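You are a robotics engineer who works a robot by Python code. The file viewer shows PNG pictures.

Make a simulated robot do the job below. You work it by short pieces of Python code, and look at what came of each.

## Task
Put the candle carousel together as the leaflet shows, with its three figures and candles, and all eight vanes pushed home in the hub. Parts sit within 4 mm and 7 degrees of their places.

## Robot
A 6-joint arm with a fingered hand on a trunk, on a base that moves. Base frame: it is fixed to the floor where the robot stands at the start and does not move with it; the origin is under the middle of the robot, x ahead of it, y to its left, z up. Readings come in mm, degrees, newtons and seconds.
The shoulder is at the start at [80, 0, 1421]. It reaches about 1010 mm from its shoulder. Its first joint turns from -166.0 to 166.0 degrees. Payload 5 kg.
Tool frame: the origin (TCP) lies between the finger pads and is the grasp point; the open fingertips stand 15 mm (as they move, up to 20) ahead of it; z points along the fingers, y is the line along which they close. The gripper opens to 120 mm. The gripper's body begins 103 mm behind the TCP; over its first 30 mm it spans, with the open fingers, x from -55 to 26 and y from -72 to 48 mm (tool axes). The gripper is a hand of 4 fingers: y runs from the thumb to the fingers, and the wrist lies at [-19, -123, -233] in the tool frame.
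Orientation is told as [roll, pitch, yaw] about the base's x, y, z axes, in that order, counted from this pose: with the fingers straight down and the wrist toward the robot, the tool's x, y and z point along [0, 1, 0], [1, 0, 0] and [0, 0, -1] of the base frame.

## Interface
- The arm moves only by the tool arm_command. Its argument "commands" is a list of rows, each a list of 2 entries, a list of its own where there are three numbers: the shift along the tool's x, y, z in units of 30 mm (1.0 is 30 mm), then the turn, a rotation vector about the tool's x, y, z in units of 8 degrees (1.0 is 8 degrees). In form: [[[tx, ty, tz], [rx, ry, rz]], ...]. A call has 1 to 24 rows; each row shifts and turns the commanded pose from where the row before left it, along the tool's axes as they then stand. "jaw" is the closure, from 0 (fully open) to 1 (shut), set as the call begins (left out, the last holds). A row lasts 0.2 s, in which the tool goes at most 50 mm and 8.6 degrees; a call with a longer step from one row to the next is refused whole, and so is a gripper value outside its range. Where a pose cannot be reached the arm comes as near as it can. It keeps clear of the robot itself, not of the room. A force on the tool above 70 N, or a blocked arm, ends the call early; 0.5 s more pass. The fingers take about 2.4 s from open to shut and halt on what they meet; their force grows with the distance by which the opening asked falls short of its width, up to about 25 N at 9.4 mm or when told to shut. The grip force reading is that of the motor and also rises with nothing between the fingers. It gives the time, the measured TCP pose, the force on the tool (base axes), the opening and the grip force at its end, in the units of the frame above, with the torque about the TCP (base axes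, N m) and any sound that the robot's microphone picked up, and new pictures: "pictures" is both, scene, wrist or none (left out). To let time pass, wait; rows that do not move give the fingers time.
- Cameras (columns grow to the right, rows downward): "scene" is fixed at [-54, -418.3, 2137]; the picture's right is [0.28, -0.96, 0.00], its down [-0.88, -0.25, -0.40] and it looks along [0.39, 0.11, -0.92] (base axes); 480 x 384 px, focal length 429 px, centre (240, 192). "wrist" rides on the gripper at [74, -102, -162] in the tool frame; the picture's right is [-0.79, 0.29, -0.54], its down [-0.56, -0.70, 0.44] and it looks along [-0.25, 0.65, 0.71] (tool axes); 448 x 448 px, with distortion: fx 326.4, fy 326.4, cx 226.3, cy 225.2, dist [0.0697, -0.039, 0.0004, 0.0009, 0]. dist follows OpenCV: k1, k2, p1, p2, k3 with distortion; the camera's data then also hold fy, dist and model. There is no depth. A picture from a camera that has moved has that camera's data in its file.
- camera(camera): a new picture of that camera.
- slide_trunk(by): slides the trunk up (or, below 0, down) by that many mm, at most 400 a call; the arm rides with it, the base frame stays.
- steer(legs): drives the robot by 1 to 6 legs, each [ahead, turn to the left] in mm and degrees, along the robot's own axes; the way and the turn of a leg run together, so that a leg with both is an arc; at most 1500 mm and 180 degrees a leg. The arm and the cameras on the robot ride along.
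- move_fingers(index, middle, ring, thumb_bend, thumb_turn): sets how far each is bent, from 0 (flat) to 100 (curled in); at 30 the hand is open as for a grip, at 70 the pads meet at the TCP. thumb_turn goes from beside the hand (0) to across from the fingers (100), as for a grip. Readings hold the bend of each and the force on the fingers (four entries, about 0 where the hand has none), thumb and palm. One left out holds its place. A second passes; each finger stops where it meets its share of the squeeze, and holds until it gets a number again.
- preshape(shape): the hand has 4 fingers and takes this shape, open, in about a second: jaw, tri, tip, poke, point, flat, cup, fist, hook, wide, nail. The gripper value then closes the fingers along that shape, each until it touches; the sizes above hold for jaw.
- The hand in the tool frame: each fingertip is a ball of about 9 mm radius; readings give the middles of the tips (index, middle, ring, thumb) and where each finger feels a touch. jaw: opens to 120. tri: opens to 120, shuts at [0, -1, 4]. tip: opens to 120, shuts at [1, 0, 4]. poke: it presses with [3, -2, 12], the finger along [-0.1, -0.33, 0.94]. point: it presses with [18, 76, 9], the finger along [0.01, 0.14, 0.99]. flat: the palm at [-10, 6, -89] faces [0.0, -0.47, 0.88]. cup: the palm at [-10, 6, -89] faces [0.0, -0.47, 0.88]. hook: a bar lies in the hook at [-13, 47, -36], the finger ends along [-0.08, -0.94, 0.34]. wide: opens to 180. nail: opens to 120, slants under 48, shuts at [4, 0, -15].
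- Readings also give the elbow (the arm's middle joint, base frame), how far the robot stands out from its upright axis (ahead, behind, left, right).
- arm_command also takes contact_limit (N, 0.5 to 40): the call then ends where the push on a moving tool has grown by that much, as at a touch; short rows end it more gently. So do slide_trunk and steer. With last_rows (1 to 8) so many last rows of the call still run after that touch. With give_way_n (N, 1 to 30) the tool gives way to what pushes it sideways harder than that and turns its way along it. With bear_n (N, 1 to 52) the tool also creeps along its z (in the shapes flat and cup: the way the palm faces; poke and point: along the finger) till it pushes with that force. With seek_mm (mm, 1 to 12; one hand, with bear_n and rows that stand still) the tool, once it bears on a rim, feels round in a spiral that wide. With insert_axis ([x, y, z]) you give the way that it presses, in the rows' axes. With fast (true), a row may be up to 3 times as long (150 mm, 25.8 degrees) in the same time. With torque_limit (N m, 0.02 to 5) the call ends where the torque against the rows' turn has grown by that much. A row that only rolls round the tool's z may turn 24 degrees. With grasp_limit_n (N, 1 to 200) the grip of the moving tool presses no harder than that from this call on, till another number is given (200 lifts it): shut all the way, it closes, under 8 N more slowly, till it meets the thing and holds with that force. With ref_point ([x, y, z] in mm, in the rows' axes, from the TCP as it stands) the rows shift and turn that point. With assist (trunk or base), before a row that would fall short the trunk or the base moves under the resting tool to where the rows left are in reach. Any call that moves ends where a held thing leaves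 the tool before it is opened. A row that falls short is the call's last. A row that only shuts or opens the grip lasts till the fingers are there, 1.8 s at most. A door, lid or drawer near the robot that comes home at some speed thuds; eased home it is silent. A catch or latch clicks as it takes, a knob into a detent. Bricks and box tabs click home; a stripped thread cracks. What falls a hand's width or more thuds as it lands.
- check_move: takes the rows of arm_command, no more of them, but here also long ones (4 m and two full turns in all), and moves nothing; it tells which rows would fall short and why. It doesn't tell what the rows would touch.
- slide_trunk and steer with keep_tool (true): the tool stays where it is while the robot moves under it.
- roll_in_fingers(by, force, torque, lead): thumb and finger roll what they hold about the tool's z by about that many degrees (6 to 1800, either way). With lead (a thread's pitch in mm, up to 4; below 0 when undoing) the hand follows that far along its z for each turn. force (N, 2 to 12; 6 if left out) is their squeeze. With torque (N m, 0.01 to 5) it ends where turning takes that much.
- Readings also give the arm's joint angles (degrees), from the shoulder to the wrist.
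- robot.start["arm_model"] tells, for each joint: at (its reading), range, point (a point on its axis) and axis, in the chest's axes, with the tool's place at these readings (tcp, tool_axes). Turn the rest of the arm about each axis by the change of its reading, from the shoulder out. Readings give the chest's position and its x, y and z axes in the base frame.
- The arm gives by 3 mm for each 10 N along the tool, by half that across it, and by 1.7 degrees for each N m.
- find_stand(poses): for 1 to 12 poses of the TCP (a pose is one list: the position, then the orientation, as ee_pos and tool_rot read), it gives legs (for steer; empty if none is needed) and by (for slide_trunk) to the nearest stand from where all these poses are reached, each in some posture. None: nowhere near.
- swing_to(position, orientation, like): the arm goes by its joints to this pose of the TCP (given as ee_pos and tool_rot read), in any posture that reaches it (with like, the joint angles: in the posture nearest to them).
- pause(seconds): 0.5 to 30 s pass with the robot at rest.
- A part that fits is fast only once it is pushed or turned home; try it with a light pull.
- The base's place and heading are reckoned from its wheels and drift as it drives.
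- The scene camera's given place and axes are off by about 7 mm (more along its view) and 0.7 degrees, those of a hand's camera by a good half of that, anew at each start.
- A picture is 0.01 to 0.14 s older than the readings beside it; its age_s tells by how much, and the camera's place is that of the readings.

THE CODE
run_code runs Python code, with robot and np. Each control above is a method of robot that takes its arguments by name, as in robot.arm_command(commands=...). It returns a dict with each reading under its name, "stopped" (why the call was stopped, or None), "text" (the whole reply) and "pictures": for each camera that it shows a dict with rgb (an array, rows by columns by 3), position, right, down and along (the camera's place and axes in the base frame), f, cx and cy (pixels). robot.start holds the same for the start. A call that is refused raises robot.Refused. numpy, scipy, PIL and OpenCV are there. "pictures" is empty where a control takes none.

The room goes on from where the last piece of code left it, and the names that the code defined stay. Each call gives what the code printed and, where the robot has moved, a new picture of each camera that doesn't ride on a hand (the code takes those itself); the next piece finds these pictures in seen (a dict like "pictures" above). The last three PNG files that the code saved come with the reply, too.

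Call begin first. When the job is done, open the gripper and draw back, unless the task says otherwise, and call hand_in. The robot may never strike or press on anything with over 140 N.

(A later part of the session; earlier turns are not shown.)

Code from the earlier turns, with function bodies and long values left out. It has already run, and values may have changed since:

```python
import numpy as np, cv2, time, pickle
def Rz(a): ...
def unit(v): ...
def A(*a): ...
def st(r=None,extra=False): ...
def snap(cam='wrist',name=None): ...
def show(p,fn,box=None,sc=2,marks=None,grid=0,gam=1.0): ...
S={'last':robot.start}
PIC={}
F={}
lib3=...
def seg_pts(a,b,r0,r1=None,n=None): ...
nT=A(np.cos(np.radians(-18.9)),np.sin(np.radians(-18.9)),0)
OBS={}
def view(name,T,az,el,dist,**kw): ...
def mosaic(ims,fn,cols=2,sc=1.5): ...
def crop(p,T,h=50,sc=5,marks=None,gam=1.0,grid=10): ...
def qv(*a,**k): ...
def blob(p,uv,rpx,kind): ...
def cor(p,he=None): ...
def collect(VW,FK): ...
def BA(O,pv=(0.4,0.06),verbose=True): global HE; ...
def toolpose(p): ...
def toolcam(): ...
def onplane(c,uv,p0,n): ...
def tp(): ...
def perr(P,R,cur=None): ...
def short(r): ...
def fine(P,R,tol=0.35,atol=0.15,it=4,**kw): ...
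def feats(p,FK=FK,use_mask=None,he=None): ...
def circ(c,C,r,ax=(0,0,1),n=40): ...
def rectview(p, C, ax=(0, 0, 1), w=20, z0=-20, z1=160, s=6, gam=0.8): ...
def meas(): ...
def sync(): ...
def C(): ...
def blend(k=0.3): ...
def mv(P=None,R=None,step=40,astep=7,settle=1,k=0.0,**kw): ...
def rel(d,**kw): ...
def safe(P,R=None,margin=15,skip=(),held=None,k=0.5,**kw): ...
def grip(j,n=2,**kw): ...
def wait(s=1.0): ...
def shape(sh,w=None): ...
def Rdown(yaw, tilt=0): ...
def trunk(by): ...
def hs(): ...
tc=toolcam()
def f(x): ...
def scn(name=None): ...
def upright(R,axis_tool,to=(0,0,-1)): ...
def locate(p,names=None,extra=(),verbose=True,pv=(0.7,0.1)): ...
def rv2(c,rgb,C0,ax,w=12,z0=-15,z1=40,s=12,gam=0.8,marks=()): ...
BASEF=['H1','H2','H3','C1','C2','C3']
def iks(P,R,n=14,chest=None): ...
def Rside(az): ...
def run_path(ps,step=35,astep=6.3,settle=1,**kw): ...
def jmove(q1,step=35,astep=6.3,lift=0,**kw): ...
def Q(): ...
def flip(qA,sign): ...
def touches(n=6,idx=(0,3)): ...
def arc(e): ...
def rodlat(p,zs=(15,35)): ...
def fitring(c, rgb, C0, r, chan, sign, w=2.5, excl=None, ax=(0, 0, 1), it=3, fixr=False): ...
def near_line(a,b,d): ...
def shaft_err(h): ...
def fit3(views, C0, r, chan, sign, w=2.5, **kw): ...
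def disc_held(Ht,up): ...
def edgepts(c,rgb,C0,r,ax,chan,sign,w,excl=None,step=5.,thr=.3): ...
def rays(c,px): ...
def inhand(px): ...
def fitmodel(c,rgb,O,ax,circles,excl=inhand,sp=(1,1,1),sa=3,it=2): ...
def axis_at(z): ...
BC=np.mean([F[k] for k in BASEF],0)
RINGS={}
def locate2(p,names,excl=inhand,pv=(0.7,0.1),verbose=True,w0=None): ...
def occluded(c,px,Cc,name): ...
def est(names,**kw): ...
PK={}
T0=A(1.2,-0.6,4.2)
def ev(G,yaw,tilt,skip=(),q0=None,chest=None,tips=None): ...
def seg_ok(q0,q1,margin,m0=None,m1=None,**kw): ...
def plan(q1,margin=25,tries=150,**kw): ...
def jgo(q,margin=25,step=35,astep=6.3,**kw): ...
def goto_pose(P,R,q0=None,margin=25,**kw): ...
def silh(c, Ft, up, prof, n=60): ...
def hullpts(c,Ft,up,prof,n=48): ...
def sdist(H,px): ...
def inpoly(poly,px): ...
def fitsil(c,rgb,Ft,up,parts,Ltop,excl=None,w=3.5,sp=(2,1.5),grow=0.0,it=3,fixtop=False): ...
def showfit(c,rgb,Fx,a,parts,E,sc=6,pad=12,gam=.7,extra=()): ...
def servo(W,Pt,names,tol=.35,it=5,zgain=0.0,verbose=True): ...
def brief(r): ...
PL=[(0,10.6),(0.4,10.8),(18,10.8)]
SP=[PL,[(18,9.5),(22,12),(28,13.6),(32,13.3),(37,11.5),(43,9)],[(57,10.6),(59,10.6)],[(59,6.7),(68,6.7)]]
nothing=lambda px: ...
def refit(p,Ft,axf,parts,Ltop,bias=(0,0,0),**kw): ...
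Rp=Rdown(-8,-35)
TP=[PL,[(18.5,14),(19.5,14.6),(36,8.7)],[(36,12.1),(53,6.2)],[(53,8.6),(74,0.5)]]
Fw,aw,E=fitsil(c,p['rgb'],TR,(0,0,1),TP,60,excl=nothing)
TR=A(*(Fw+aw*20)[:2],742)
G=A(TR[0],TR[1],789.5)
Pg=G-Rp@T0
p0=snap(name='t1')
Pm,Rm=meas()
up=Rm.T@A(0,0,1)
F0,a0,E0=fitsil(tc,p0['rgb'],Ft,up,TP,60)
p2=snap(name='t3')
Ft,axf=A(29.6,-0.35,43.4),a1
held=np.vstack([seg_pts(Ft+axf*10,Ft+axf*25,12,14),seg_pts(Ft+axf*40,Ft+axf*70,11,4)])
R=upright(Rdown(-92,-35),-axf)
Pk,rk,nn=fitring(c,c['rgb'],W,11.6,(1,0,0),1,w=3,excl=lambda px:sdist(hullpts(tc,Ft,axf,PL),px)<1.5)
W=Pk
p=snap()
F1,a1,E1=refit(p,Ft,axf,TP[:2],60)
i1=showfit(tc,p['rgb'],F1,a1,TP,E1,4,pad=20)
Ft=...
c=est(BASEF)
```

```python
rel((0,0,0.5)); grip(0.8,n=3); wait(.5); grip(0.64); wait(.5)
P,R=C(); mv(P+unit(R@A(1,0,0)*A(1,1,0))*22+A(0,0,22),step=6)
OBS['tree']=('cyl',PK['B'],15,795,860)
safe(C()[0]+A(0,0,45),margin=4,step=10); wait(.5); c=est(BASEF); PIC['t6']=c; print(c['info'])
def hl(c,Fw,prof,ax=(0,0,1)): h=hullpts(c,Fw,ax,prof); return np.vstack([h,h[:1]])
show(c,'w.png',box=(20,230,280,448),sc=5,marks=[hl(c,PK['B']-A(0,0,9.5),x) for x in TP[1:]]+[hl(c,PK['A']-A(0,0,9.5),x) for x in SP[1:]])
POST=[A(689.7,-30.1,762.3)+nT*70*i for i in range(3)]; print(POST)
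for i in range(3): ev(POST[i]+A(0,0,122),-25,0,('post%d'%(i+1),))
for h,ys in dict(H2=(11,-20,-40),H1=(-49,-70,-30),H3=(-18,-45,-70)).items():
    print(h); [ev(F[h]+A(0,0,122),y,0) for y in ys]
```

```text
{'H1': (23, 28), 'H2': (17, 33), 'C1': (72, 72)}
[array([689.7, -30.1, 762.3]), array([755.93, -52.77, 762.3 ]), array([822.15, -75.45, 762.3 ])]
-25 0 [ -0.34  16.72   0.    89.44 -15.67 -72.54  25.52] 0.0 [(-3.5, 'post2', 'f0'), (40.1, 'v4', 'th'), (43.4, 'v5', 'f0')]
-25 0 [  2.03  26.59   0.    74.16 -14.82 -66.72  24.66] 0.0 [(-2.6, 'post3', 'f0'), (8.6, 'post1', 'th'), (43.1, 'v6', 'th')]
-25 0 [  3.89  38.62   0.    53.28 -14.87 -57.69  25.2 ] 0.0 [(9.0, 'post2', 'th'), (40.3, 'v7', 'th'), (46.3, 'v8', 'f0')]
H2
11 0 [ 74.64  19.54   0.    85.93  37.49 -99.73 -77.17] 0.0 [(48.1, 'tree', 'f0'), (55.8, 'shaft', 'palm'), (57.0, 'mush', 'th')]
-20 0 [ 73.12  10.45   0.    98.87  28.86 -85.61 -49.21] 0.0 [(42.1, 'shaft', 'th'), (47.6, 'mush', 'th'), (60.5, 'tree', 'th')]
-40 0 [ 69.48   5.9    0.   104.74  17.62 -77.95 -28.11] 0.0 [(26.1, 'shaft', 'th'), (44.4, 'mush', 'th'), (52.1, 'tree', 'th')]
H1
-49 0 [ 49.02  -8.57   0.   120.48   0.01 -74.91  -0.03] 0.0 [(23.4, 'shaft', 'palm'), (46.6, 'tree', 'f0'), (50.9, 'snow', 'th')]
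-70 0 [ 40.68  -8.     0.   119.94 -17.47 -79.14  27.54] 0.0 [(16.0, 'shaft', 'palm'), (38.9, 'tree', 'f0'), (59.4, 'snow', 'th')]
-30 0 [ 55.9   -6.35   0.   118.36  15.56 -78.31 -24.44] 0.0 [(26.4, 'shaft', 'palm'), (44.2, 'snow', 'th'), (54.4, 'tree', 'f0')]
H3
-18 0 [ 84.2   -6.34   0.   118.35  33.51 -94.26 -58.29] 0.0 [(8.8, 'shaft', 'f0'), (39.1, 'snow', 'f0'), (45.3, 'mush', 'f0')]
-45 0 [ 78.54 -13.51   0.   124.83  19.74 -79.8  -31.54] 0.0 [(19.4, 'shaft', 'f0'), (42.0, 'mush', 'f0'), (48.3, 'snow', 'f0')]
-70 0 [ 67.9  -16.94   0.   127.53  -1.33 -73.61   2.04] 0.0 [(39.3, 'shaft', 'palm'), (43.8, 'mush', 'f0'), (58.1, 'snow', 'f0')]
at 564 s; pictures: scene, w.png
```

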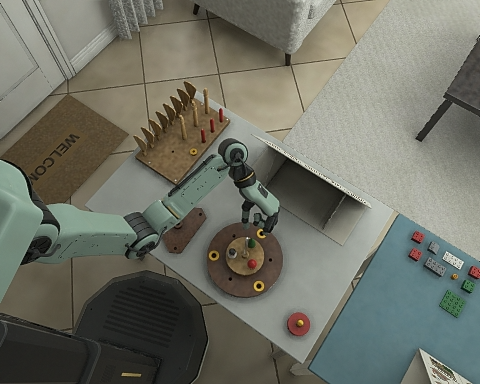

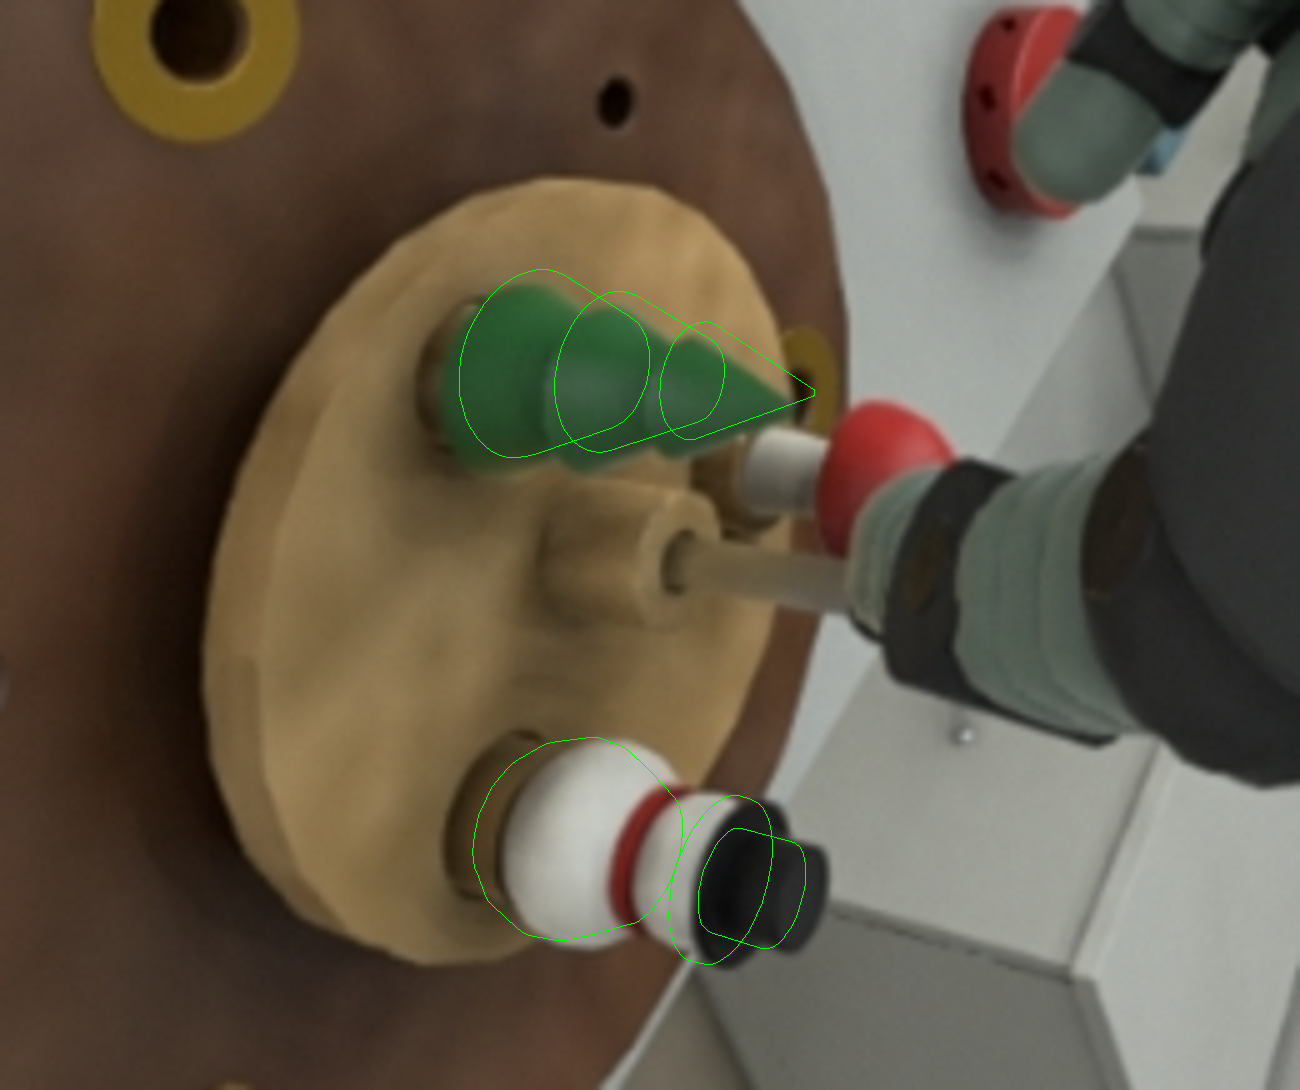

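```python
lib3=lib3.replace("h=np.sqrt(max(97**2-d*d,0))/2*0.8","h=np.sqrt(max((85,95,88)[i]**2-d*d,0))/2*(0.8 if b[2]<-25 else .5)"); open('lib3.py','w').write(lib3)
exec(lib3[:lib3.index('def go(')])
def rotpk(a):
    for k in PK: PK[k]=BC*A(1,1,0)+Rz(a)@(PK[k]-BC*A(1,1,0))
rotpk(4.5); OBS['tree']=('cyl',PK['B'],15,795,860); OBS['snow']=('cyl',PK['A'],14,795,855); OBS['mush']=('cyl',PK['C'],15.5,795,846)
trunk(45); print(S['last']['chest position'])
for i in range(3): [ev(POST[i]+A(0,0,122),y,0,('post%d'%(i+1),)) for y in (-25,-60)]
for h,ys in dict(H2=(0,),H1=(-35,),H3=(-50,-60)).items():
    print(h); [ev(F[h]+A(0,0,z),y,0) for y in ys for z in (122,160)]
Rp=Rdown(-55,0); G=POST[0]+A(0,0,122); Pg=G-Rp@T0
goto_pose(Pg+A(0,0,50),Rp); wait(.5); p=snap(name='p0')
mosaic([show(p,None,sc=1.7),rectview(p,POST[0],z0=-25,z1=165,s=4.5,w=25),rectview(PIC['g0'],POST[0],z0=-25,z1=165,s=4.5,w=25),rectview(PIC['n6'],POST[2],z0=-25,z1=165,s=4.5,w=25)],'w.png',cols=4,sc=.55)
mosaic([rectview(p,POST[0],z0=-25,z1=165,s=6,w=25),rectview(PIC['g0'],POST[0],z0=-25,z1=165,s=6,w=25),rectview(PIC['g0'],POST[1],z0=-25,z1=165,s=6,w=25),rectview(PIC['n6'],POST[2],z0=-25,z1=165,s=6,w=25)],'w.png',cols=4,sc=1)
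```

```text
[1.1, -1.0, 1485.0]
-25 0 [ -0.46  15.73   0.    83.77 -16.44 -66.15  27.6 ] 0.0 [(8.8, 'post2', 'f0'), (40.1, 'v4', 'th'), (43.4, 'v5', 'f0')]
-60 0 [ -7.15  22.54   0.    73.56 -34.12 -81.52  67.88] 0.0 [(22.9, 'post2', 'f0'), (27.2, 'v4', 'th'), (44.6, 'v3', 'th')]
-25 0 [  1.94  26.12   0.    67.86 -15.77 -60.2   26.76] 0.0 [(8.6, 'post1', 'th'), (9.7, 'post3', 'f0'), (43.1, 'v6', 'th')]
-60 0 [ -4.2   33.81   0.    54.82 -34.38 -73.68  69.69] 0.0 [(23.7, 'post3', 'f0'), (28.1, 'post1', 'th'), (29.2, 'v6', 'th')]
-25 0 [  3.82  39.55   0.    44.41 -16.49 -50.05  27.95] 0.0 [(9.0, 'post2', 'th'), (40.3, 'v7', 'th'), (46.3, 'v8', 'f0')]
-60 0 [ -1.77  55.73   0.    11.93 -40.1  -55.06  81.66] 3.9 [(28.4, 'post2', 'th'), (29.1, 'v7', 'th'), (35.6, 'v8', 'th')]
H2
0 0 [ 74.85  15.18   0.    85.2   35.51 -89.37 -71.72] 0.0 [(51.1, 'mush', 'th'), (55.3, 'tree', 'f0'), (56.2, 'shaft', 'palm')]
0 0 [ 74.85  15.84   0.    90.67  35.63 -94.36 -68.16] 0.0 [(65.8, 'shaft', 'th'), (78.5, 'tree', 'f0'), (82.4, 'mush', 'th')]
H1
-35 0 [ 54.49  -8.71   0.   113.38  12.36 -69.71 -20.13] 0.0 [(25.9, 'shaft', 'palm'), (48.3, 'snow', 'th'), (49.8, 'tree', 'f0')]
-35 0 [ 54.49  -7.62   0.   118.85  11.93 -76.13 -18.69] 0.0 [(36.5, 'shaft', 'f2'), (74.5, 'tree', 'f0'), (76.6, 'snow', 'th')]
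H3
-50 0 [ 77.19 -15.94   0.   119.56  16.95 -70.59 -28.1 ] 0.0 [(29.0, 'shaft', 'palm'), (44.0, 'mush', 'f0'), (47.6, 'snow', 'f0')]
-50 0 [ 77.19 -14.91   0.   125.23  16.4  -77.01 -26.1 ] 0.0 [(30.2, 'shaft', 'f0'), (75.3, 'snow', 'f0'), (77.0, 'mush', 'f0')]
-60 0 [ 73.05 -17.51   0.   120.76   8.48 -67.18 -13.8 ] 0.0 [(33.7, 'shaft', 'palm'), (44.6, 'mush', 'f0'), (51.5, 'snow', 'f0')]
-60 0 [ 73.05 -16.5    0.   126.47   8.13 -73.83 -12.77] 0.0 [(36.3, 'shaft', 'f0'), (77.3, 'mush', 'f0'), (77.9, 'snow', 'f0')]
at 570 s; pictures: scene, w.png
```

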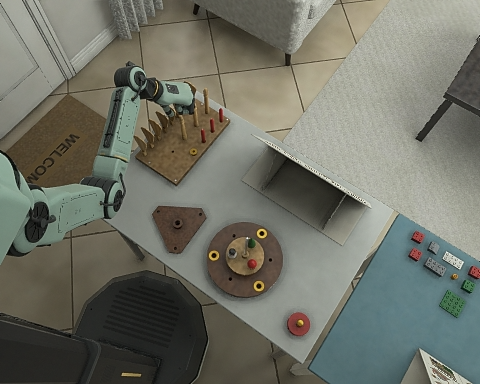

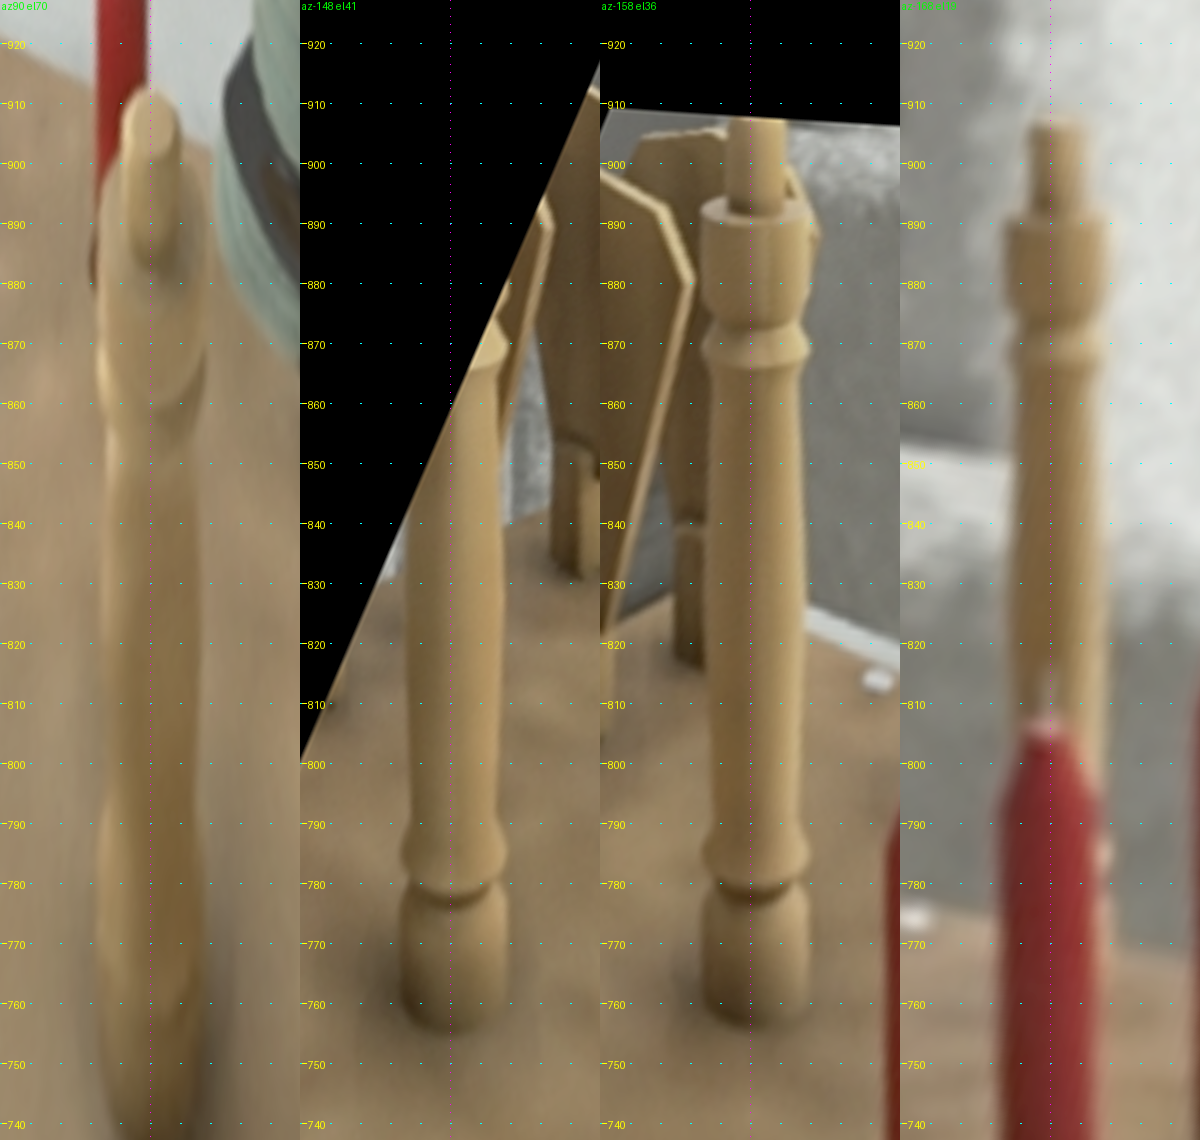

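```python
POST=[x+A(0,-.7,0) for x in POST]
PP=[[(0,4.0),(1,4.8),(16,4.8)],[(16,9),(31,9)],[(39,9)],[(44,7.3),(80,8.3),(119,7.3)],[(123,9)],[(131,9),(146,9)],[(146,4.8),(161,4.8),(162,4)]]
def pick_vertical(G,Rp,jopen,force,lift=26):
    Pg=G-Rp@T0; grip(jopen); r=mv(Pg+A(0,0,8),Rp,step=12,k=.5); r=mv(Pg,Rp,step=4,contact_limit=3); assert not r.get('bad'); wait(.5)
    p0=snap(); print('at grip',meas()[0]-Pg)
    grip(1.0,n=3,grasp_limit_n=force); wait(1.5); T=touches(3); assert T is not None
    r=rel((0,0,lift),step=3,contact_limit=5); T=touches(2); return p0,snap(),T
G=POST[0]+A(0,0,122); p0,p1,T=pick_vertical(G,Rp,0.7,9)
up=Rp.T@A(0,0,1); Ft=T0+A(0,0,138)
F1,a1,E1=fitsil(tc,p1['rgb'],Ft,up,PP,138,w=4,sp=(4,1)); print(F1,np.degrees(a1-up))
mosaic([showfit(tc,p0['rgb'],Ft,up,PP,[],6),showfit(tc,p1['rgb'],F1,a1,PP,E1,6)],'w.png',sc=1)
```

```text
at grip [ 0.41 -0.09  0.22]
touch [[1.8, 8.0, 5.0], [0.7, -10.0, 2.8]] tips [[2.0, 14.6, 5.0], [0.0, -18.4, 2.9]] w 14.8 fF [7.4, 0.1, 0.1, 0.1, 7.4, 0.0] Fm [ 0.08 -0.29  0.03]
touch [[2.2, 7.8, 5.2], [0.9, -10.0, 2.8]] tips [[2.0, 14.6, 5.0], [0.0, -18.4, 2.9]] w 14.8 fF [7.3, 0.0, 0.0, 0.0, 7.3, 0.0] Fm [-0.07  0.2  -0.04]
[  0.59  -1.62 142.2 ] [0.46 0.15 0.  ]
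at 582 s; pictures: scene, w.png
```

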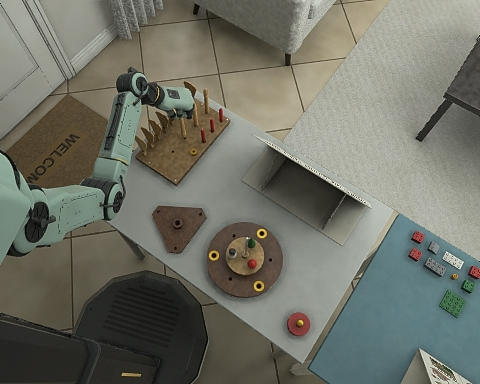

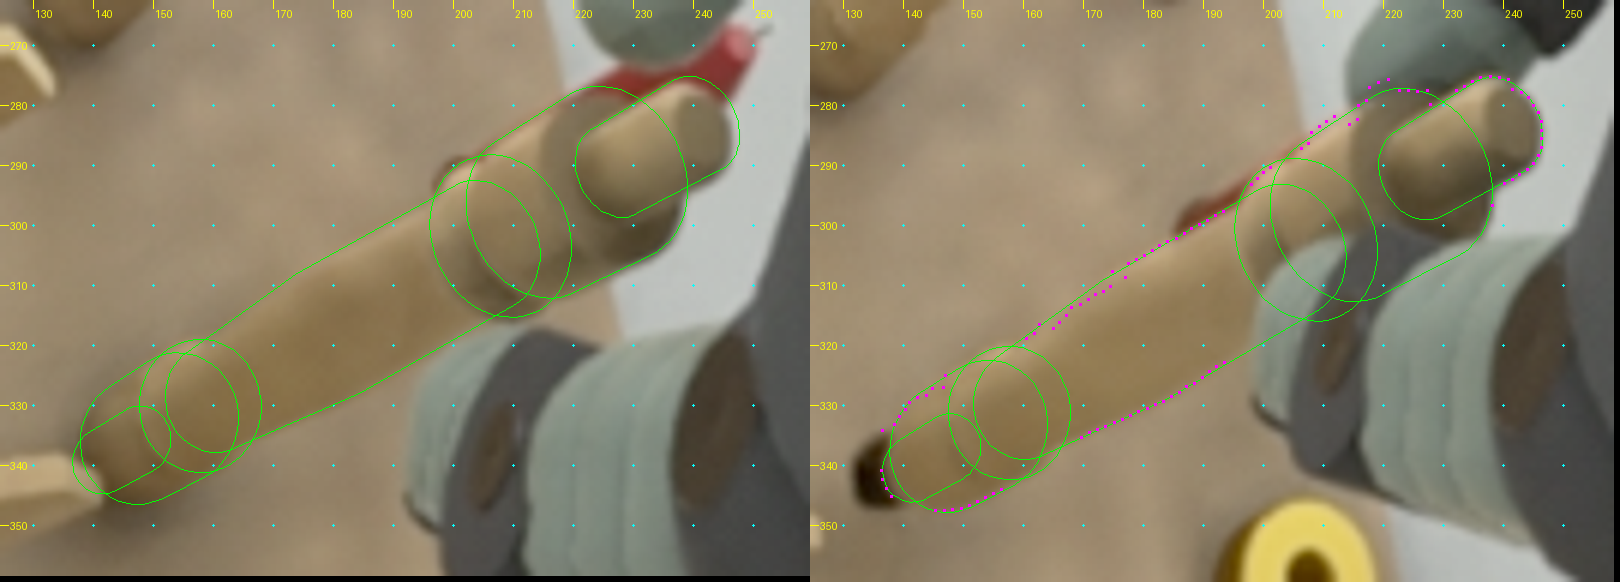

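```python
def post_held(Ft,axf): return seg_pts(Ft+axf*9,Ft+axf*155,9)
def hover(W,Rnom,Ft,axf,held,parts,Ltop,h=5,approach=45,q0=None,**kw):
    R=upright(Rnom,-axf)
    goto_pose(W+A(0,0,approach)-R@Ft,R,held=held,step=25,astep=5,margin=20,q0=q0)
    safe(W+A(0,0,h+10)-R@Ft,R,held=held,margin=1,step=8); wait(.5)
    p=snap(); F1,a1,E1=refit(p,Ft,axf,parts,Ltop,w=4,sp=(4,1),**kw); F1,a1,E1=refit(p,F1,a1,parts,Ltop,sp=(4,1),**kw)
    R=upright(Rnom,-a1); mv(W+A(0,0,h)-R@F1,R,step=4,astep=1); wait(.5)
    return F1,a1
def center(W,Ft,axf,parts,Ltop,h=3,tol=.45,names=None,**kw):
    for i in range(6):
        c=est(names or BASEF); Ft,axf,E1=fitsil(tc,c['rgb'],Ft,axf,parts,Ltop,w=2.5,sp=(3,1),it=2,**kw); e=W+A(0,0,h)-(c['P']+c['R']@Ft)
        print('  center',e,Ft,c['info'])
        if np.linalg.norm(e[:2])<tol: break
        rel(e*A(.85,.85,.5),step=3,settle=2)
    return c,Ft,axf,E1,e
Ft,axf=F1,a1; del OBS['post1']; held=post_held(Ft,axf)
safe(C()[0]+A(0,0,30),held=held,margin=2,step=12)
W=F['H2']; Ft,axf=hover(W,Rdown(0),Ft,axf,held,PP,138)
c,Ft,axf,E1,e=center(W,Ft,axf,PP,138)
showfit(tc,c['rgb'],Ft,axf,PP,E1,9,extra=[circ(c,W,5.5)]).save('w.png')
```

```text
refit [-0.93 -1.58 -0.01] [0.27 0.67 0.01]
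  refit [-0.01  0.01  0.  ] [-0.   -0.01 -0.  ]
  center [ 1.03  0.67 -1.54] [ -0.46  -3.29 142.19] {'H1': (28, 33), 'H2': (13, 18), 'C1': (44, 44), 'C3': (27, 27)}
  center [0.06 0.66 0.08] [ -0.48  -3.35 142.18] {'H1': (25, 33), 'H2': (13, 19), 'C1': (44, 44), 'C3': (26, 26)}
  center [ 0.28 -0.25  0.08] [ -0.42  -3.33 142.19] {'H1': (25, 33), 'H2': (10, 20), 'C1': (44, 44), 'C3': (25, 25)}
at 594 s; pictures: scene, w.png
```

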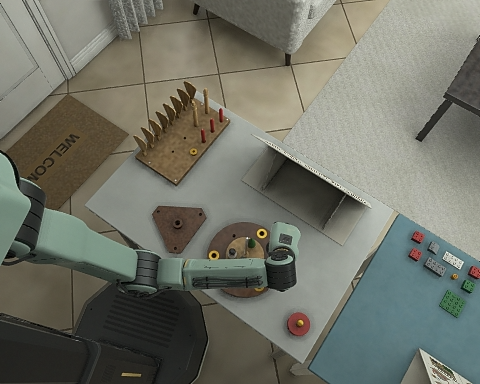

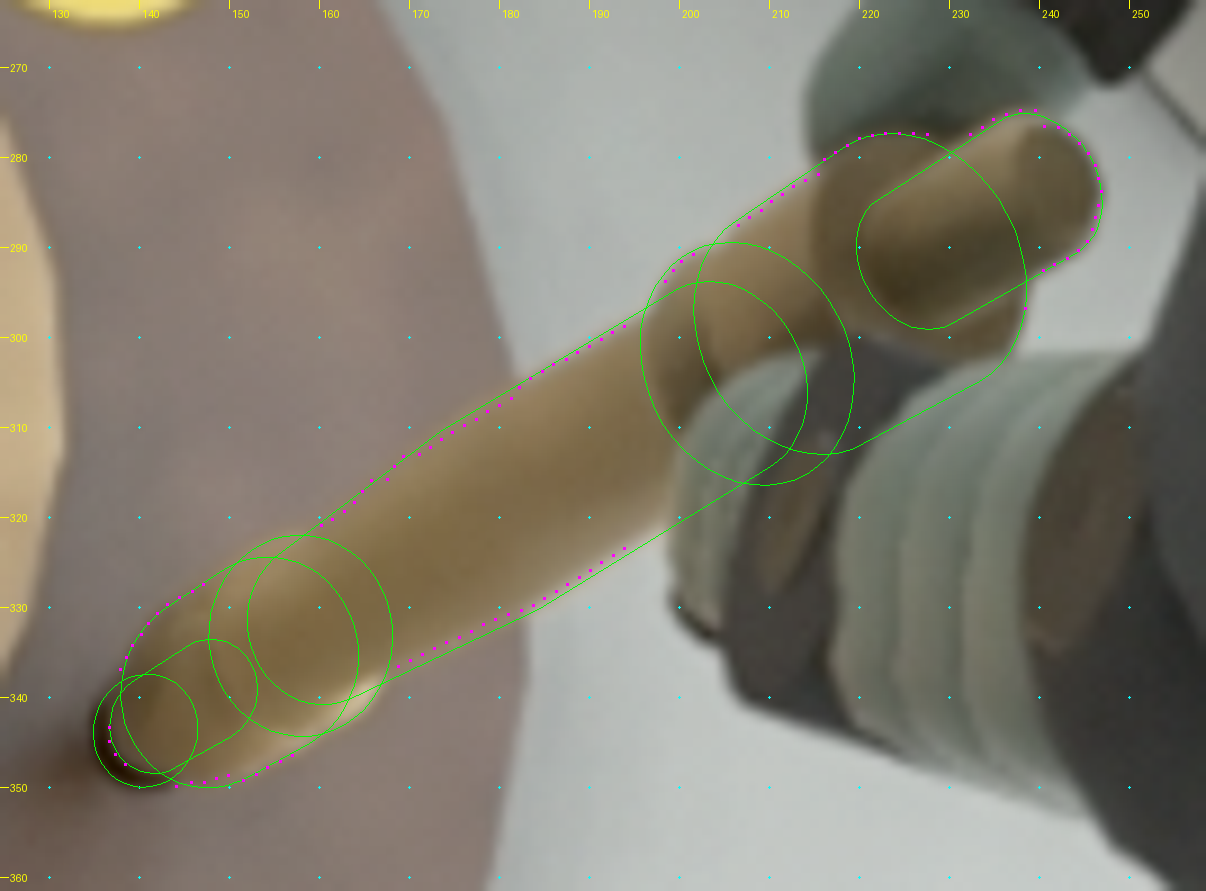

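```python
def depth(W,Ft): c=est(BASEF); d=c['P']+c['R']@Ft-W; print('  foot rel. rim',d); return d,c
r=rel((0,0,-11),step=1.2,contact_limit=2); d,c=depth(W,Ft)
if d[2]<-4:
    r=rel((0,0,-13),step=1.2,contact_limit=5); touches(2); d,c=depth(W,Ft)
showfit(tc,c['rgb'],Ft,axf,PP,[],7,extra=[circ(c,W,9)]).save('w.png')
```

```text
foot rel. rim [ 0.43  0.27 -7.8 ]
t 599.1 pos [331.6, -449.3, 892.8] rot [0.6, -0.8, 0.1] F [-0.1, 0.9, 1.9] M [0.01, -0.02, 0.01] w 14.3 ff 9.1 stop: stopped in row 11: the force on the tool changed by as much as was asked; the commanded pose now lies on the row's line, as far along as the tool got
    touch : [[0.8, 7.8, 5.4], None, None, [0.0, -9.9, 3.1]]
    stopped in row 11 : the force on the tool changed by as much as was asked; the commanded pose now lies on the row's line, as far along as the tool got
touch [[0.4, 8.4, 5.0], [0.2, -10.4, 3.2]] tips [[2.0, 14.6, 5.0], [-0.1, -18.3, 3.4]] w 14.3 fF [8.0, 0.0, 0.1, 0.1, 7.9, 0.0] Fm [ 0.05 -0.15  1.29]
  foot rel. rim [  0.19   1.11 -16.53]
at 600 s; pictures: scene, w.png
```

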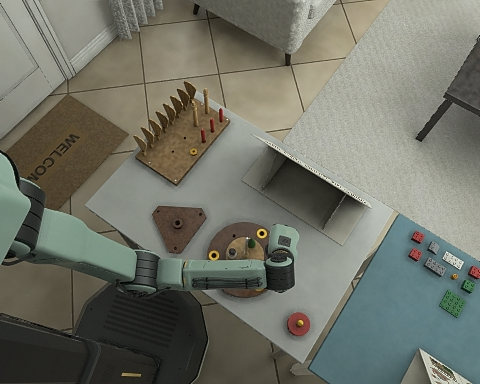

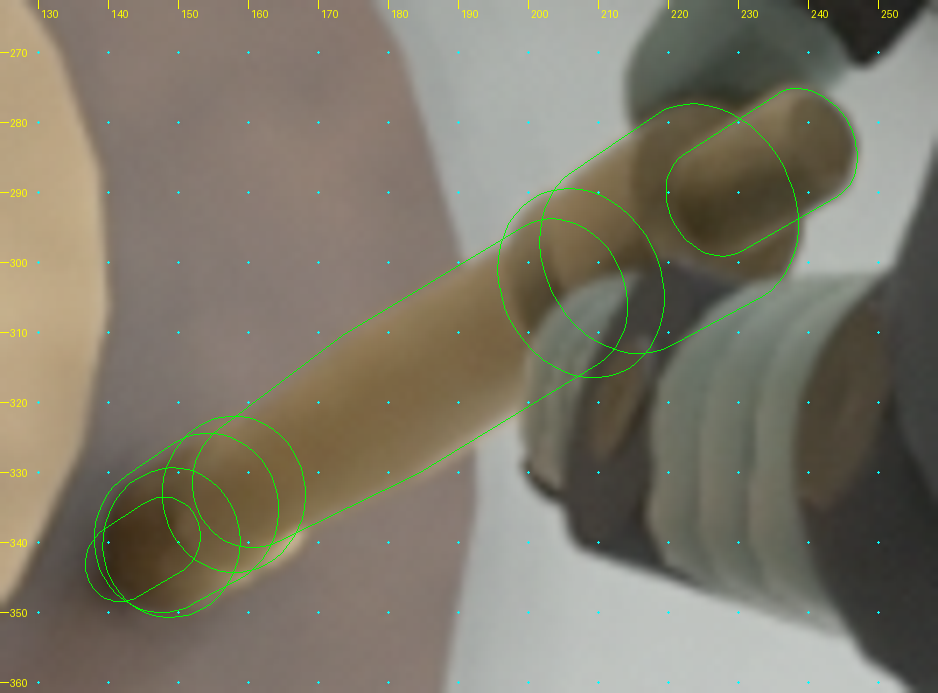

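```python
def release_up(j=0.7,up=45):
    rel((0,0,.3)); grip(0.8,n=3); wait(.5); grip(j); wait(.5); r=rel((0,0,up),step=8,contact_limit=3)
release_up(); OBS['P2']=('cyl',F['H2'],9,766,912.5); wait(.5); c=est(BASEF); PIC['p2done']=c
i1=showfit(c,c['rgb'],F['H2']-A(0,0,16),A(0,0,1),PP,[],5)
def do_post(i,hole,ypick,yplace):
    Rp=Rdown(ypick,0); G=POST[i]+A(0,0,122)
    goto_pose(G-Rp@T0+A(0,0,45),Rp); wait(.5); c=cor(snap()); S['cmd']=meas()
    Fw,aw,E=fitsil(c,c['rgb'],POST[i]-A(0,0,16),(0,0,1),PP[1:],138,sp=(1,2)); G2=Fw+aw*138; print('head offset',G2-G)
    assert np.linalg.norm(G2-G)<3; G=(G+G2)/2
    p0,p1,T=pick_vertical(G,Rp,0.7,9); del OBS['post%d'%(i+1)]
    Ft,axf,E1=fitsil(tc,p1['rgb'],T0+A(0,-1,138),A(0,0,-1),PP,138,w=4,sp=(4,1)); print(Ft); held=post_held(Ft,axf)
    safe(C()[0]+A(0,0,30),held=held,margin=2,step=12)
    W=F[hole]; Ft,axf=hover(W,Rdown(yplace),Ft,axf,held,PP,138)
    c,Ft,axf,E1,e=center(W,Ft,axf,PP,138)
    return W,Ft,axf,showfit(tc,c['rgb'],Ft,axf,PP,E1,6,extra=[circ(c,W,5.5)])
W,Ft,axf,i2=do_post(1,'H1',-55,-35)
mosaic([i1,i2],'w.png',sc=1)
```

```text
head offset [-2.08  0.85 -0.  ]
at grip [0.41 1.02 0.32]
touch [[1.9, 6.8, 4.9], [0.8, -9.5, 2.8]] tips [[2.8, 13.7, 5.1], [0.8, -17.6, 2.5]] w 16.2 fF [7.6, 0.0, 0.1, 0.0, 7.3, 0.0] Fm [-0.09 -0.05  0.19]
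touch [[1.6, 8.1, 5.0], [1.4, -10.1, 3.0]] tips [[2.8, 13.7, 5.1], [1.2, -17.5, 2.1]] w 16.2 fF [7.6, 0.1, 0.0, 0.0, 7.5, 0.0] Fm [-0.05  0.06 -0.23]
[  1.11  -3.18 142.2 ]
  refit [0.33 3.67 0.06] [-0.04 -1.64 -0.  ]
  refit [ 0.    0.02 -0.  ] [-0.01 -0.02  0.  ]
  center [ 1.37  0.34 -1.38] [  1.32  -0.03 142.27] {'H1': (13, 17), 'C1': (16, 24), 'C2': (18, 18)}
  center [ 0.39  0.03 -1.61] [  1.35  -0.01 142.27] {'H1': (14, 18), 'C1': (15, 24), 'C2': (17, 17)}
at 635 s; pictures: scene, w.png
```

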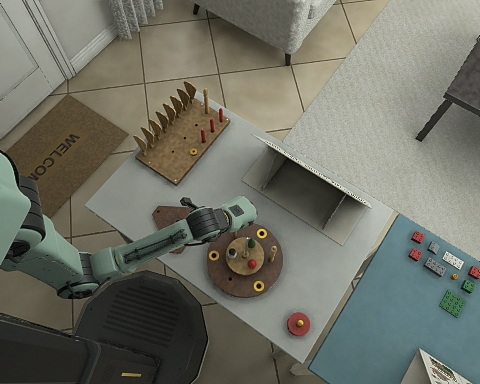

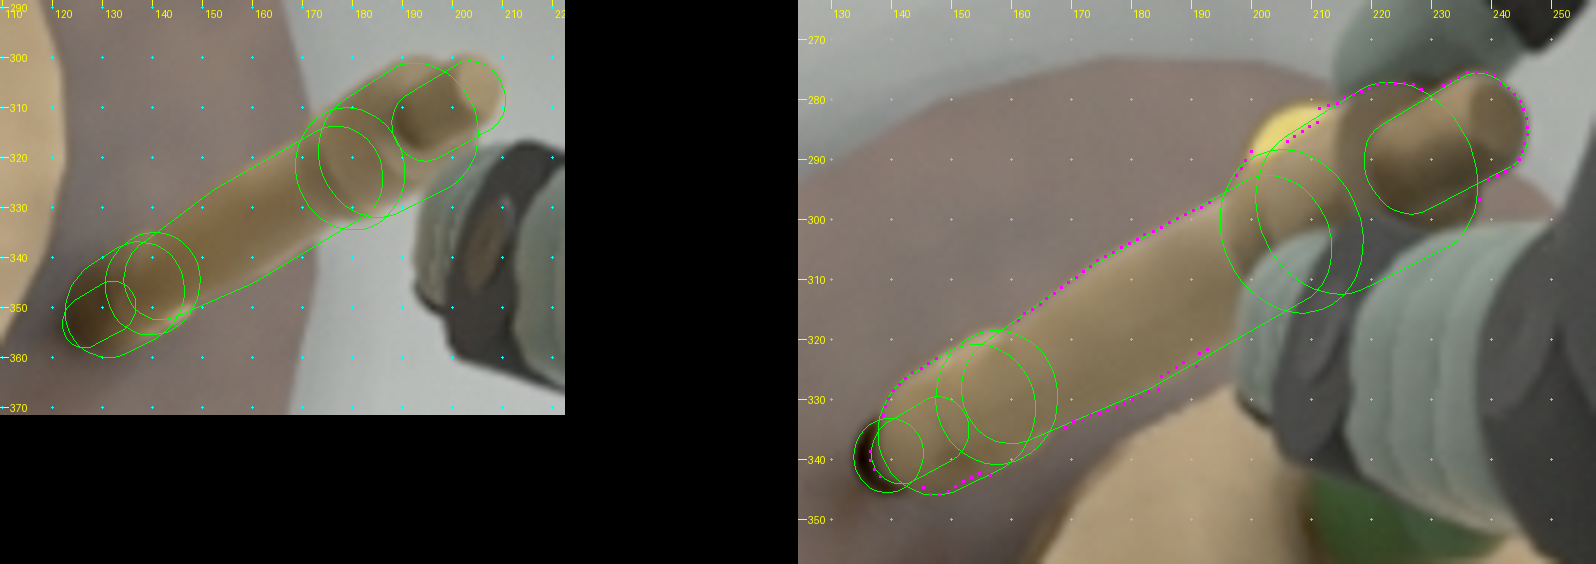

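```python
def seat(W,Ft,axf,parts,Ltop,full,**kw):
    c,Ft,axf,E1,e=center(W,Ft,axf,parts,Ltop,**kw)
    r=rel((0,0,-11+e[2]),step=1.2,contact_limit=2); d,c=depth(W,Ft)
    if d[2]<-4:
        r=rel((0,0,-(full+d[2]+5)),step=1.2,contact_limit=5); touches(2); d,c=depth(W,Ft)
    return d,c
d,c=seat(W,Ft,axf,PP,138,16)
assert d[2]<-15
release_up(); OBS['P1']=('cyl',F['H1'],9,766,912.5); wait(.5); c=est(BASEF); PIC['p1done']=c
i1=showfit(c,c['rgb'],F['H1']-A(0,0,16),A(0,0,1),PP,[],5)
W,Ft,axf,i2=do_post(2,'H3',-35,-42)
mosaic([i1,i2],'w.png',sc=1); st(None,True)
```

```text
center [ 0.32  0.09 -1.6 ] [  1.35   0.06 142.27] {'H1': (14, 18), 'C1': (15, 24), 'C2': (17, 17)}
  foot rel. rim [-0.6   0.87 -6.67]
t 640.7 pos [376.2, -312.8, 894.1] rot [0.3, 0.7, -35.2] F [-0.2, -0.3, 1.6] M [0.0, -0.02, -0.02] w 14.2 ff 9.1 stop: stopped in row 11: the force on the tool changed by as much as was asked; the commanded pose now lies on the row's line, as far along as the tool got
    touch : [[1.5, 8.9, 4.8], None, None, [-0.4, -9.2, 3.7]]
    stopped in row 11 : the force on the tool changed by as much as was asked; the commanded pose now lies on the row's line, as far along as the tool got
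touch [[2.0, 8.2, 5.0], [0.3, -10.0, 2.8]] tips [[1.8, 13.6, 4.3], [-0.2, -16.7, 2.9]] w 14.2 fF [7.8, 0.1, 0.0, 0.1, 7.8, 0.1] Fm [ 0.23 -0.1   1.29]
  foot rel. rim [  0.03   0.95 -13.34]
Traceback (most recent call last):
  File "code101", line 9, in <module>
    assert d[2]<-15
           ^^^^^^^^
AssertionError
at 642 s; pictures: scene
```

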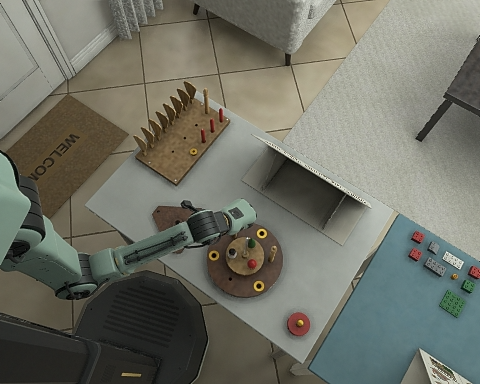

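```python
print(meas()[0],toolpose(c)[0],c['P'],c['info'])
r=rel((0,0,-5),step=1,contact_limit=6); touches(2); d,c=depth(W,Ft); print(meas()[0],toolpose(c)[0],c['P'],c['info'])
showfit(tc,c['rgb'],Ft,axf,PP,[],8,extra=[circ(c,W,9)]).save('w.png')
```

```text
[ 375.78 -312.54  893.38] [ 375.26 -312.18  892.67] [ 376.07 -312.14  895.02] {'H1': (2, 10), 'C1': (16, 22), 'C2': (15, 15)}
t 643.4 pos [375.9, -312.8, 891.5] rot [0.3, 0.7, -35.2] F [-0.3, 0.6, -0.2] M [-0.01, -0.07, -0.01] w 15.1 ff 8.7 stop: stopped in row 6: the force on the tool changed by as much as was asked; the commanded pose now lies on the row's line, as far along as the tool got
    touch : [[1.8, 7.9, 4.6], None, None, [1.2, -10.4, 3.1]]
    stopped in row 6 : the force on the tool changed by as much as was asked; the commanded pose now lies on the row's line, as far along as the tool got
touch [[2.2, 8.2, 5.4], [1.2, -9.9, 2.8]] tips [[1.8, 13.6, 4.3], [-0.8, -16.7, 3.2]] w 15.1 fF [6.5, 0.0, 0.1, 0.0, 6.5, 0.0] Fm [ 0.21 -0.21 -0.07]
  foot rel. rim [  0.37   0.87 -12.25]
[ 376.66 -312.56  891.88] [ 377.22 -312.12  892.17] [ 376.42 -311.64  896.11] {'H1': (6, 13), 'C1': (10, 17), 'C2': (14, 14)}
at 644 s; pictures: scene, w.png
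```

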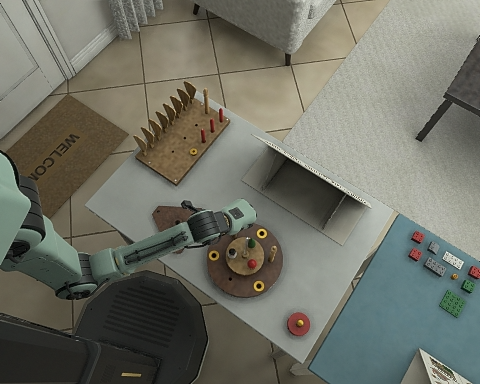

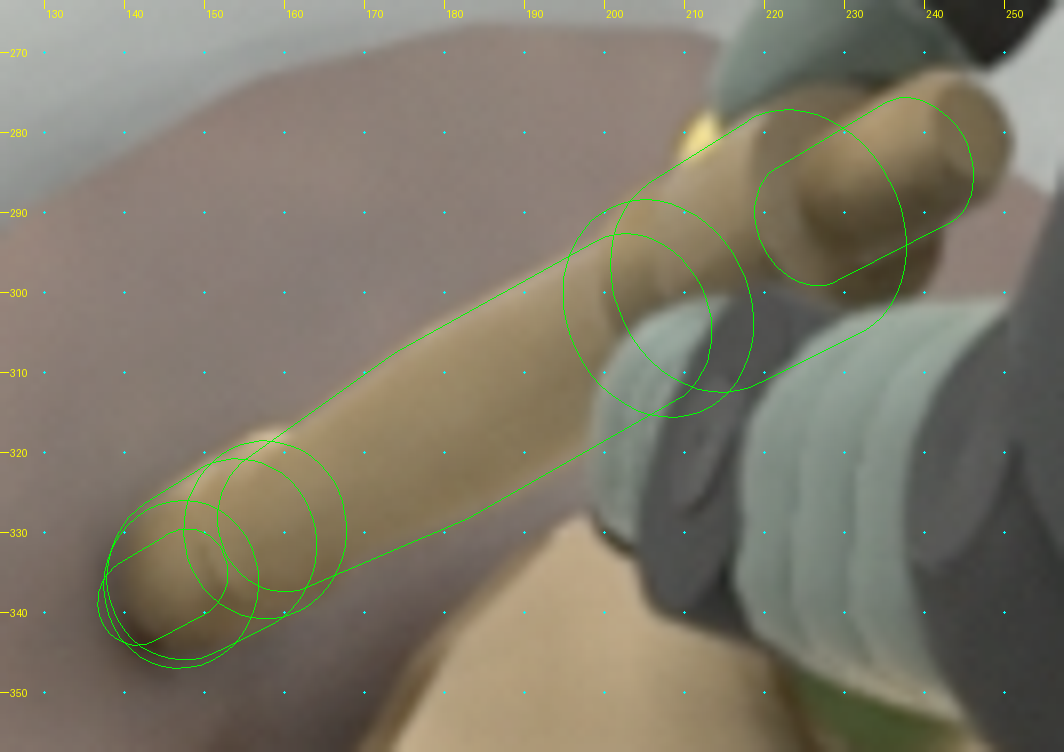

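```python
r=rel((0,0,-6),step=1,contact_limit=2.2); touches(1); print(meas()[0])
release_up(); OBS['P1']=('cyl',F['H1'],9,766,912.5); wait(.5); c=est(BASEF); PIC['p1done']=c; print(c['info'],c['P']-toolpose(c)[0])
i1=showfit(c,c['rgb'],F['H1']-A(0,0,16),A(0,0,1),PP,[],7); i1.save('w.png')
def center(W,Ft,axf,parts,Ltop,h=3,tol=.45,names=None,**kw):
    for i in range(6):
        p=snap(); Ft,axf,E1=fitsil(tc,p['rgb'],Ft,axf,parts,Ltop,w=2.5,sp=(3,1),it=2,**kw)
        Hs=[hullpts(tc,Ft,axf,x) for x in parts]; ex=lambda px:inhand(px)|np.any([sdist(H,px)<2 for H in Hs],0) if len(px) else np.zeros(0,bool)
        c=locate2(p,names or BASEF,excl=ex,verbose=False); e=W+A(0,0,h)-(c['P']+c['R']@Ft); S['ex']=ex
        print('  center',e,Ft,c['info'])
        if np.linalg.norm(e[:2])<tol: break
        rel(e*A(.85,.85,.5),step=3,settle=2)
    return c,Ft,axf,E1,e
def depth(W,Ft):
    c=est(BASEF,excl=S['ex']); P,R=meas(); d=c['P']+c['R']@Ft-W; d2=P+R@Ft-W; print('  foot rel. rim',d,'by readings',d2); return (d+d2)/2,c
def seat(W,Ft,axf,parts,Ltop,full,**kw):
    c,Ft,axf,E1,e=center(W,Ft,axf,parts,Ltop,**kw)
    r=rel((0,0,-11+e[2]),step=1.2,contact_limit=2); d,c=depth(W,Ft)
    if d[2]<-4:
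        r=rel((0,0,-(full+d[2]+4)),step=1.2,contact_limit=3.5); touches(2); d,c=depth(W,Ft)
    return d,c
```

```text
t 646.0 pos [377.6, -312.8, 888.0] rot [0.3, 0.7, -35.2] F [-0.3, 0.2, 0.4] M [-0.03, -0.05, 0.02] w 15.1 ff 8.4 stop: stopped in row 6: the force on the tool changed by as much as was asked; the commanded pose now lies on the row's line, as far along as the tool got
    touch : [[1.9, 7.8, 4.7], None, None, [0.3, -10.0, 2.1]]
    stopped in row 6 : the force on the tool changed by as much as was asked; the commanded pose now lies on the row's line, as far along as the tool got
touch [[1.9, 7.8, 4.8], [0.1, -10.0, 2.9]] tips [[1.8, 13.6, 4.3], [-0.8, -16.7, 3.2]] w 15.1 fF [6.9, 0.0, 0.0, 0.1, 6.9, 0.0] Fm [0.36 0.09 0.24]
[ 376.6  -313.02  887.68]
{'C1': (25, 25), 'C2': (16, 16)} [-0.07 -1.69 -1.33]
at 654 s; pictures: scene, w.png
```

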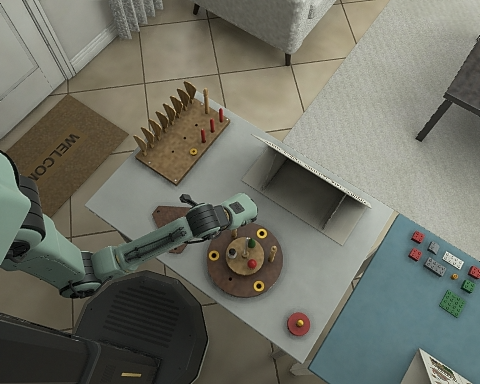

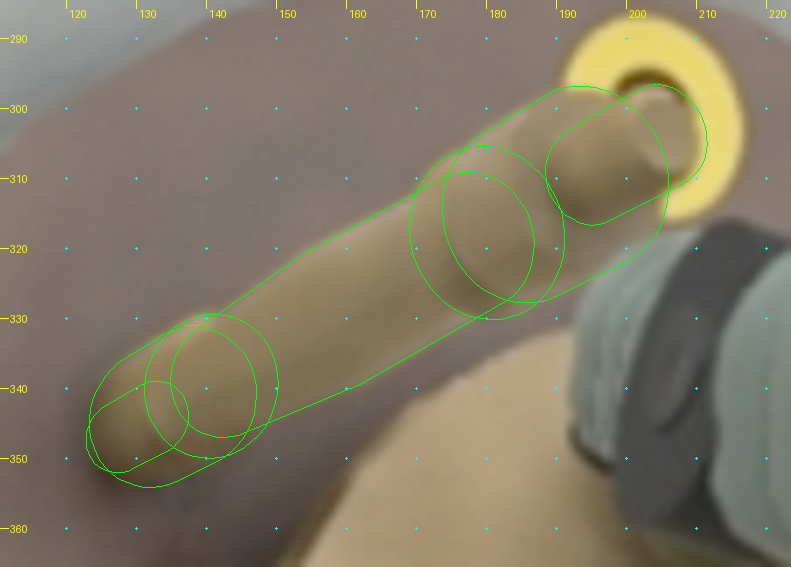

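```python
W,Ft,axf,i2=do_post(2,'H3',-35,-42)
i2.save('w.png'); st(None,True)
```

```text
head offset [-0.81  1.73 -0.  ]
at grip [-0.55  0.18  0.66]
touch [[2.1, 9.3, 4.7], [0.7, -9.1, 2.7]] tips [[1.9, 14.3, 4.8], [-0.2, -16.4, 3.2]] w 12.9 fF [7.5, 0.0, 0.0, 0.0, 7.4, 0.0] Fm [ 0.12 -0.02 -0.17]
touch [[2.2, 8.8, 4.8], [1.1, -8.7, 4.1]] tips [[1.9, 14.3, 4.8], [1.3, -17.6, 3.4]] w 12.9 fF [7.6, 0.0, 0.0, 0.0, 7.5, 0.0] Fm [-0.04  0.19 -0.33]
[  1.05  -1.07 142.2 ]
  refit [-0.7  -0.29 -0.  ] [0.08 0.19 0.  ]
  refit [-0.    0.01  0.  ] [-0.  0.  0.]
  center [-0.51  1.6  -1.35] [  0.24  -1.47 142.19] {'H3': (10, 17), 'C1': (44, 44), 'C2': (72, 72)}
  center [ 0.59  0.4  -1.1 ] [  0.22  -1.46 142.19] {'H3': (10, 16), 'C1': (44, 44), 'C2': (72, 72)}
  center [ 0.69  0.34 -0.4 ] [  0.27  -1.49 142.19] {'H3': (10, 14), 'C1': (44, 44), 'C2': (72, 72)}
  center [-0.74 -0.6   0.27] [  0.56  -1.06 142.2 ] {'H3': (7, 10), 'C1': (46, 46), 'C2': (72, 72)}
  center [-0.63 -0.68  0.19] [  0.56  -1.05 142.2 ] {'H3': (7, 9), 'C1': (45, 46), 'C2': (72, 72)}
  center [ 0.26  0.06 -0.66] [  0.82  -1.38 142.2 ] {'H3': (8, 13), 'C1': (44, 44), 'C2': (72, 72)}
t 690.4 pos [232.4, -340.8, 911.3] rot [0.3, -0.7, -41.8] F [0.3, 0.5, -0.5] M [0.03, -0.01, 0.01] w 12.5 ff 9.5 stop: None
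   q [80.6, -13.8, 0.0, 120.9, 23.4, -77.3, -37.8] elbow [71.3, 62.4, 1081.4] tips [[1.9, 14.3, 4.8], [-10.6, -2.3, -68.9], [-33.3, -5.5, -77.5], [-0.6, -16.9, 2.9]] fF [8.2, 0.0, 0.0, 0.0, 8.2, 0.0] bend [65.0, 100.0, 100.0, 66.0, 100.0]
    mean force : [-0.4, 0.45, -0.09]
    touch : [[0.8, 9.5, 4.6], None, None, [1.2, -9.3, 3.8]]
at 690 s; pictures: scene, w.png
```

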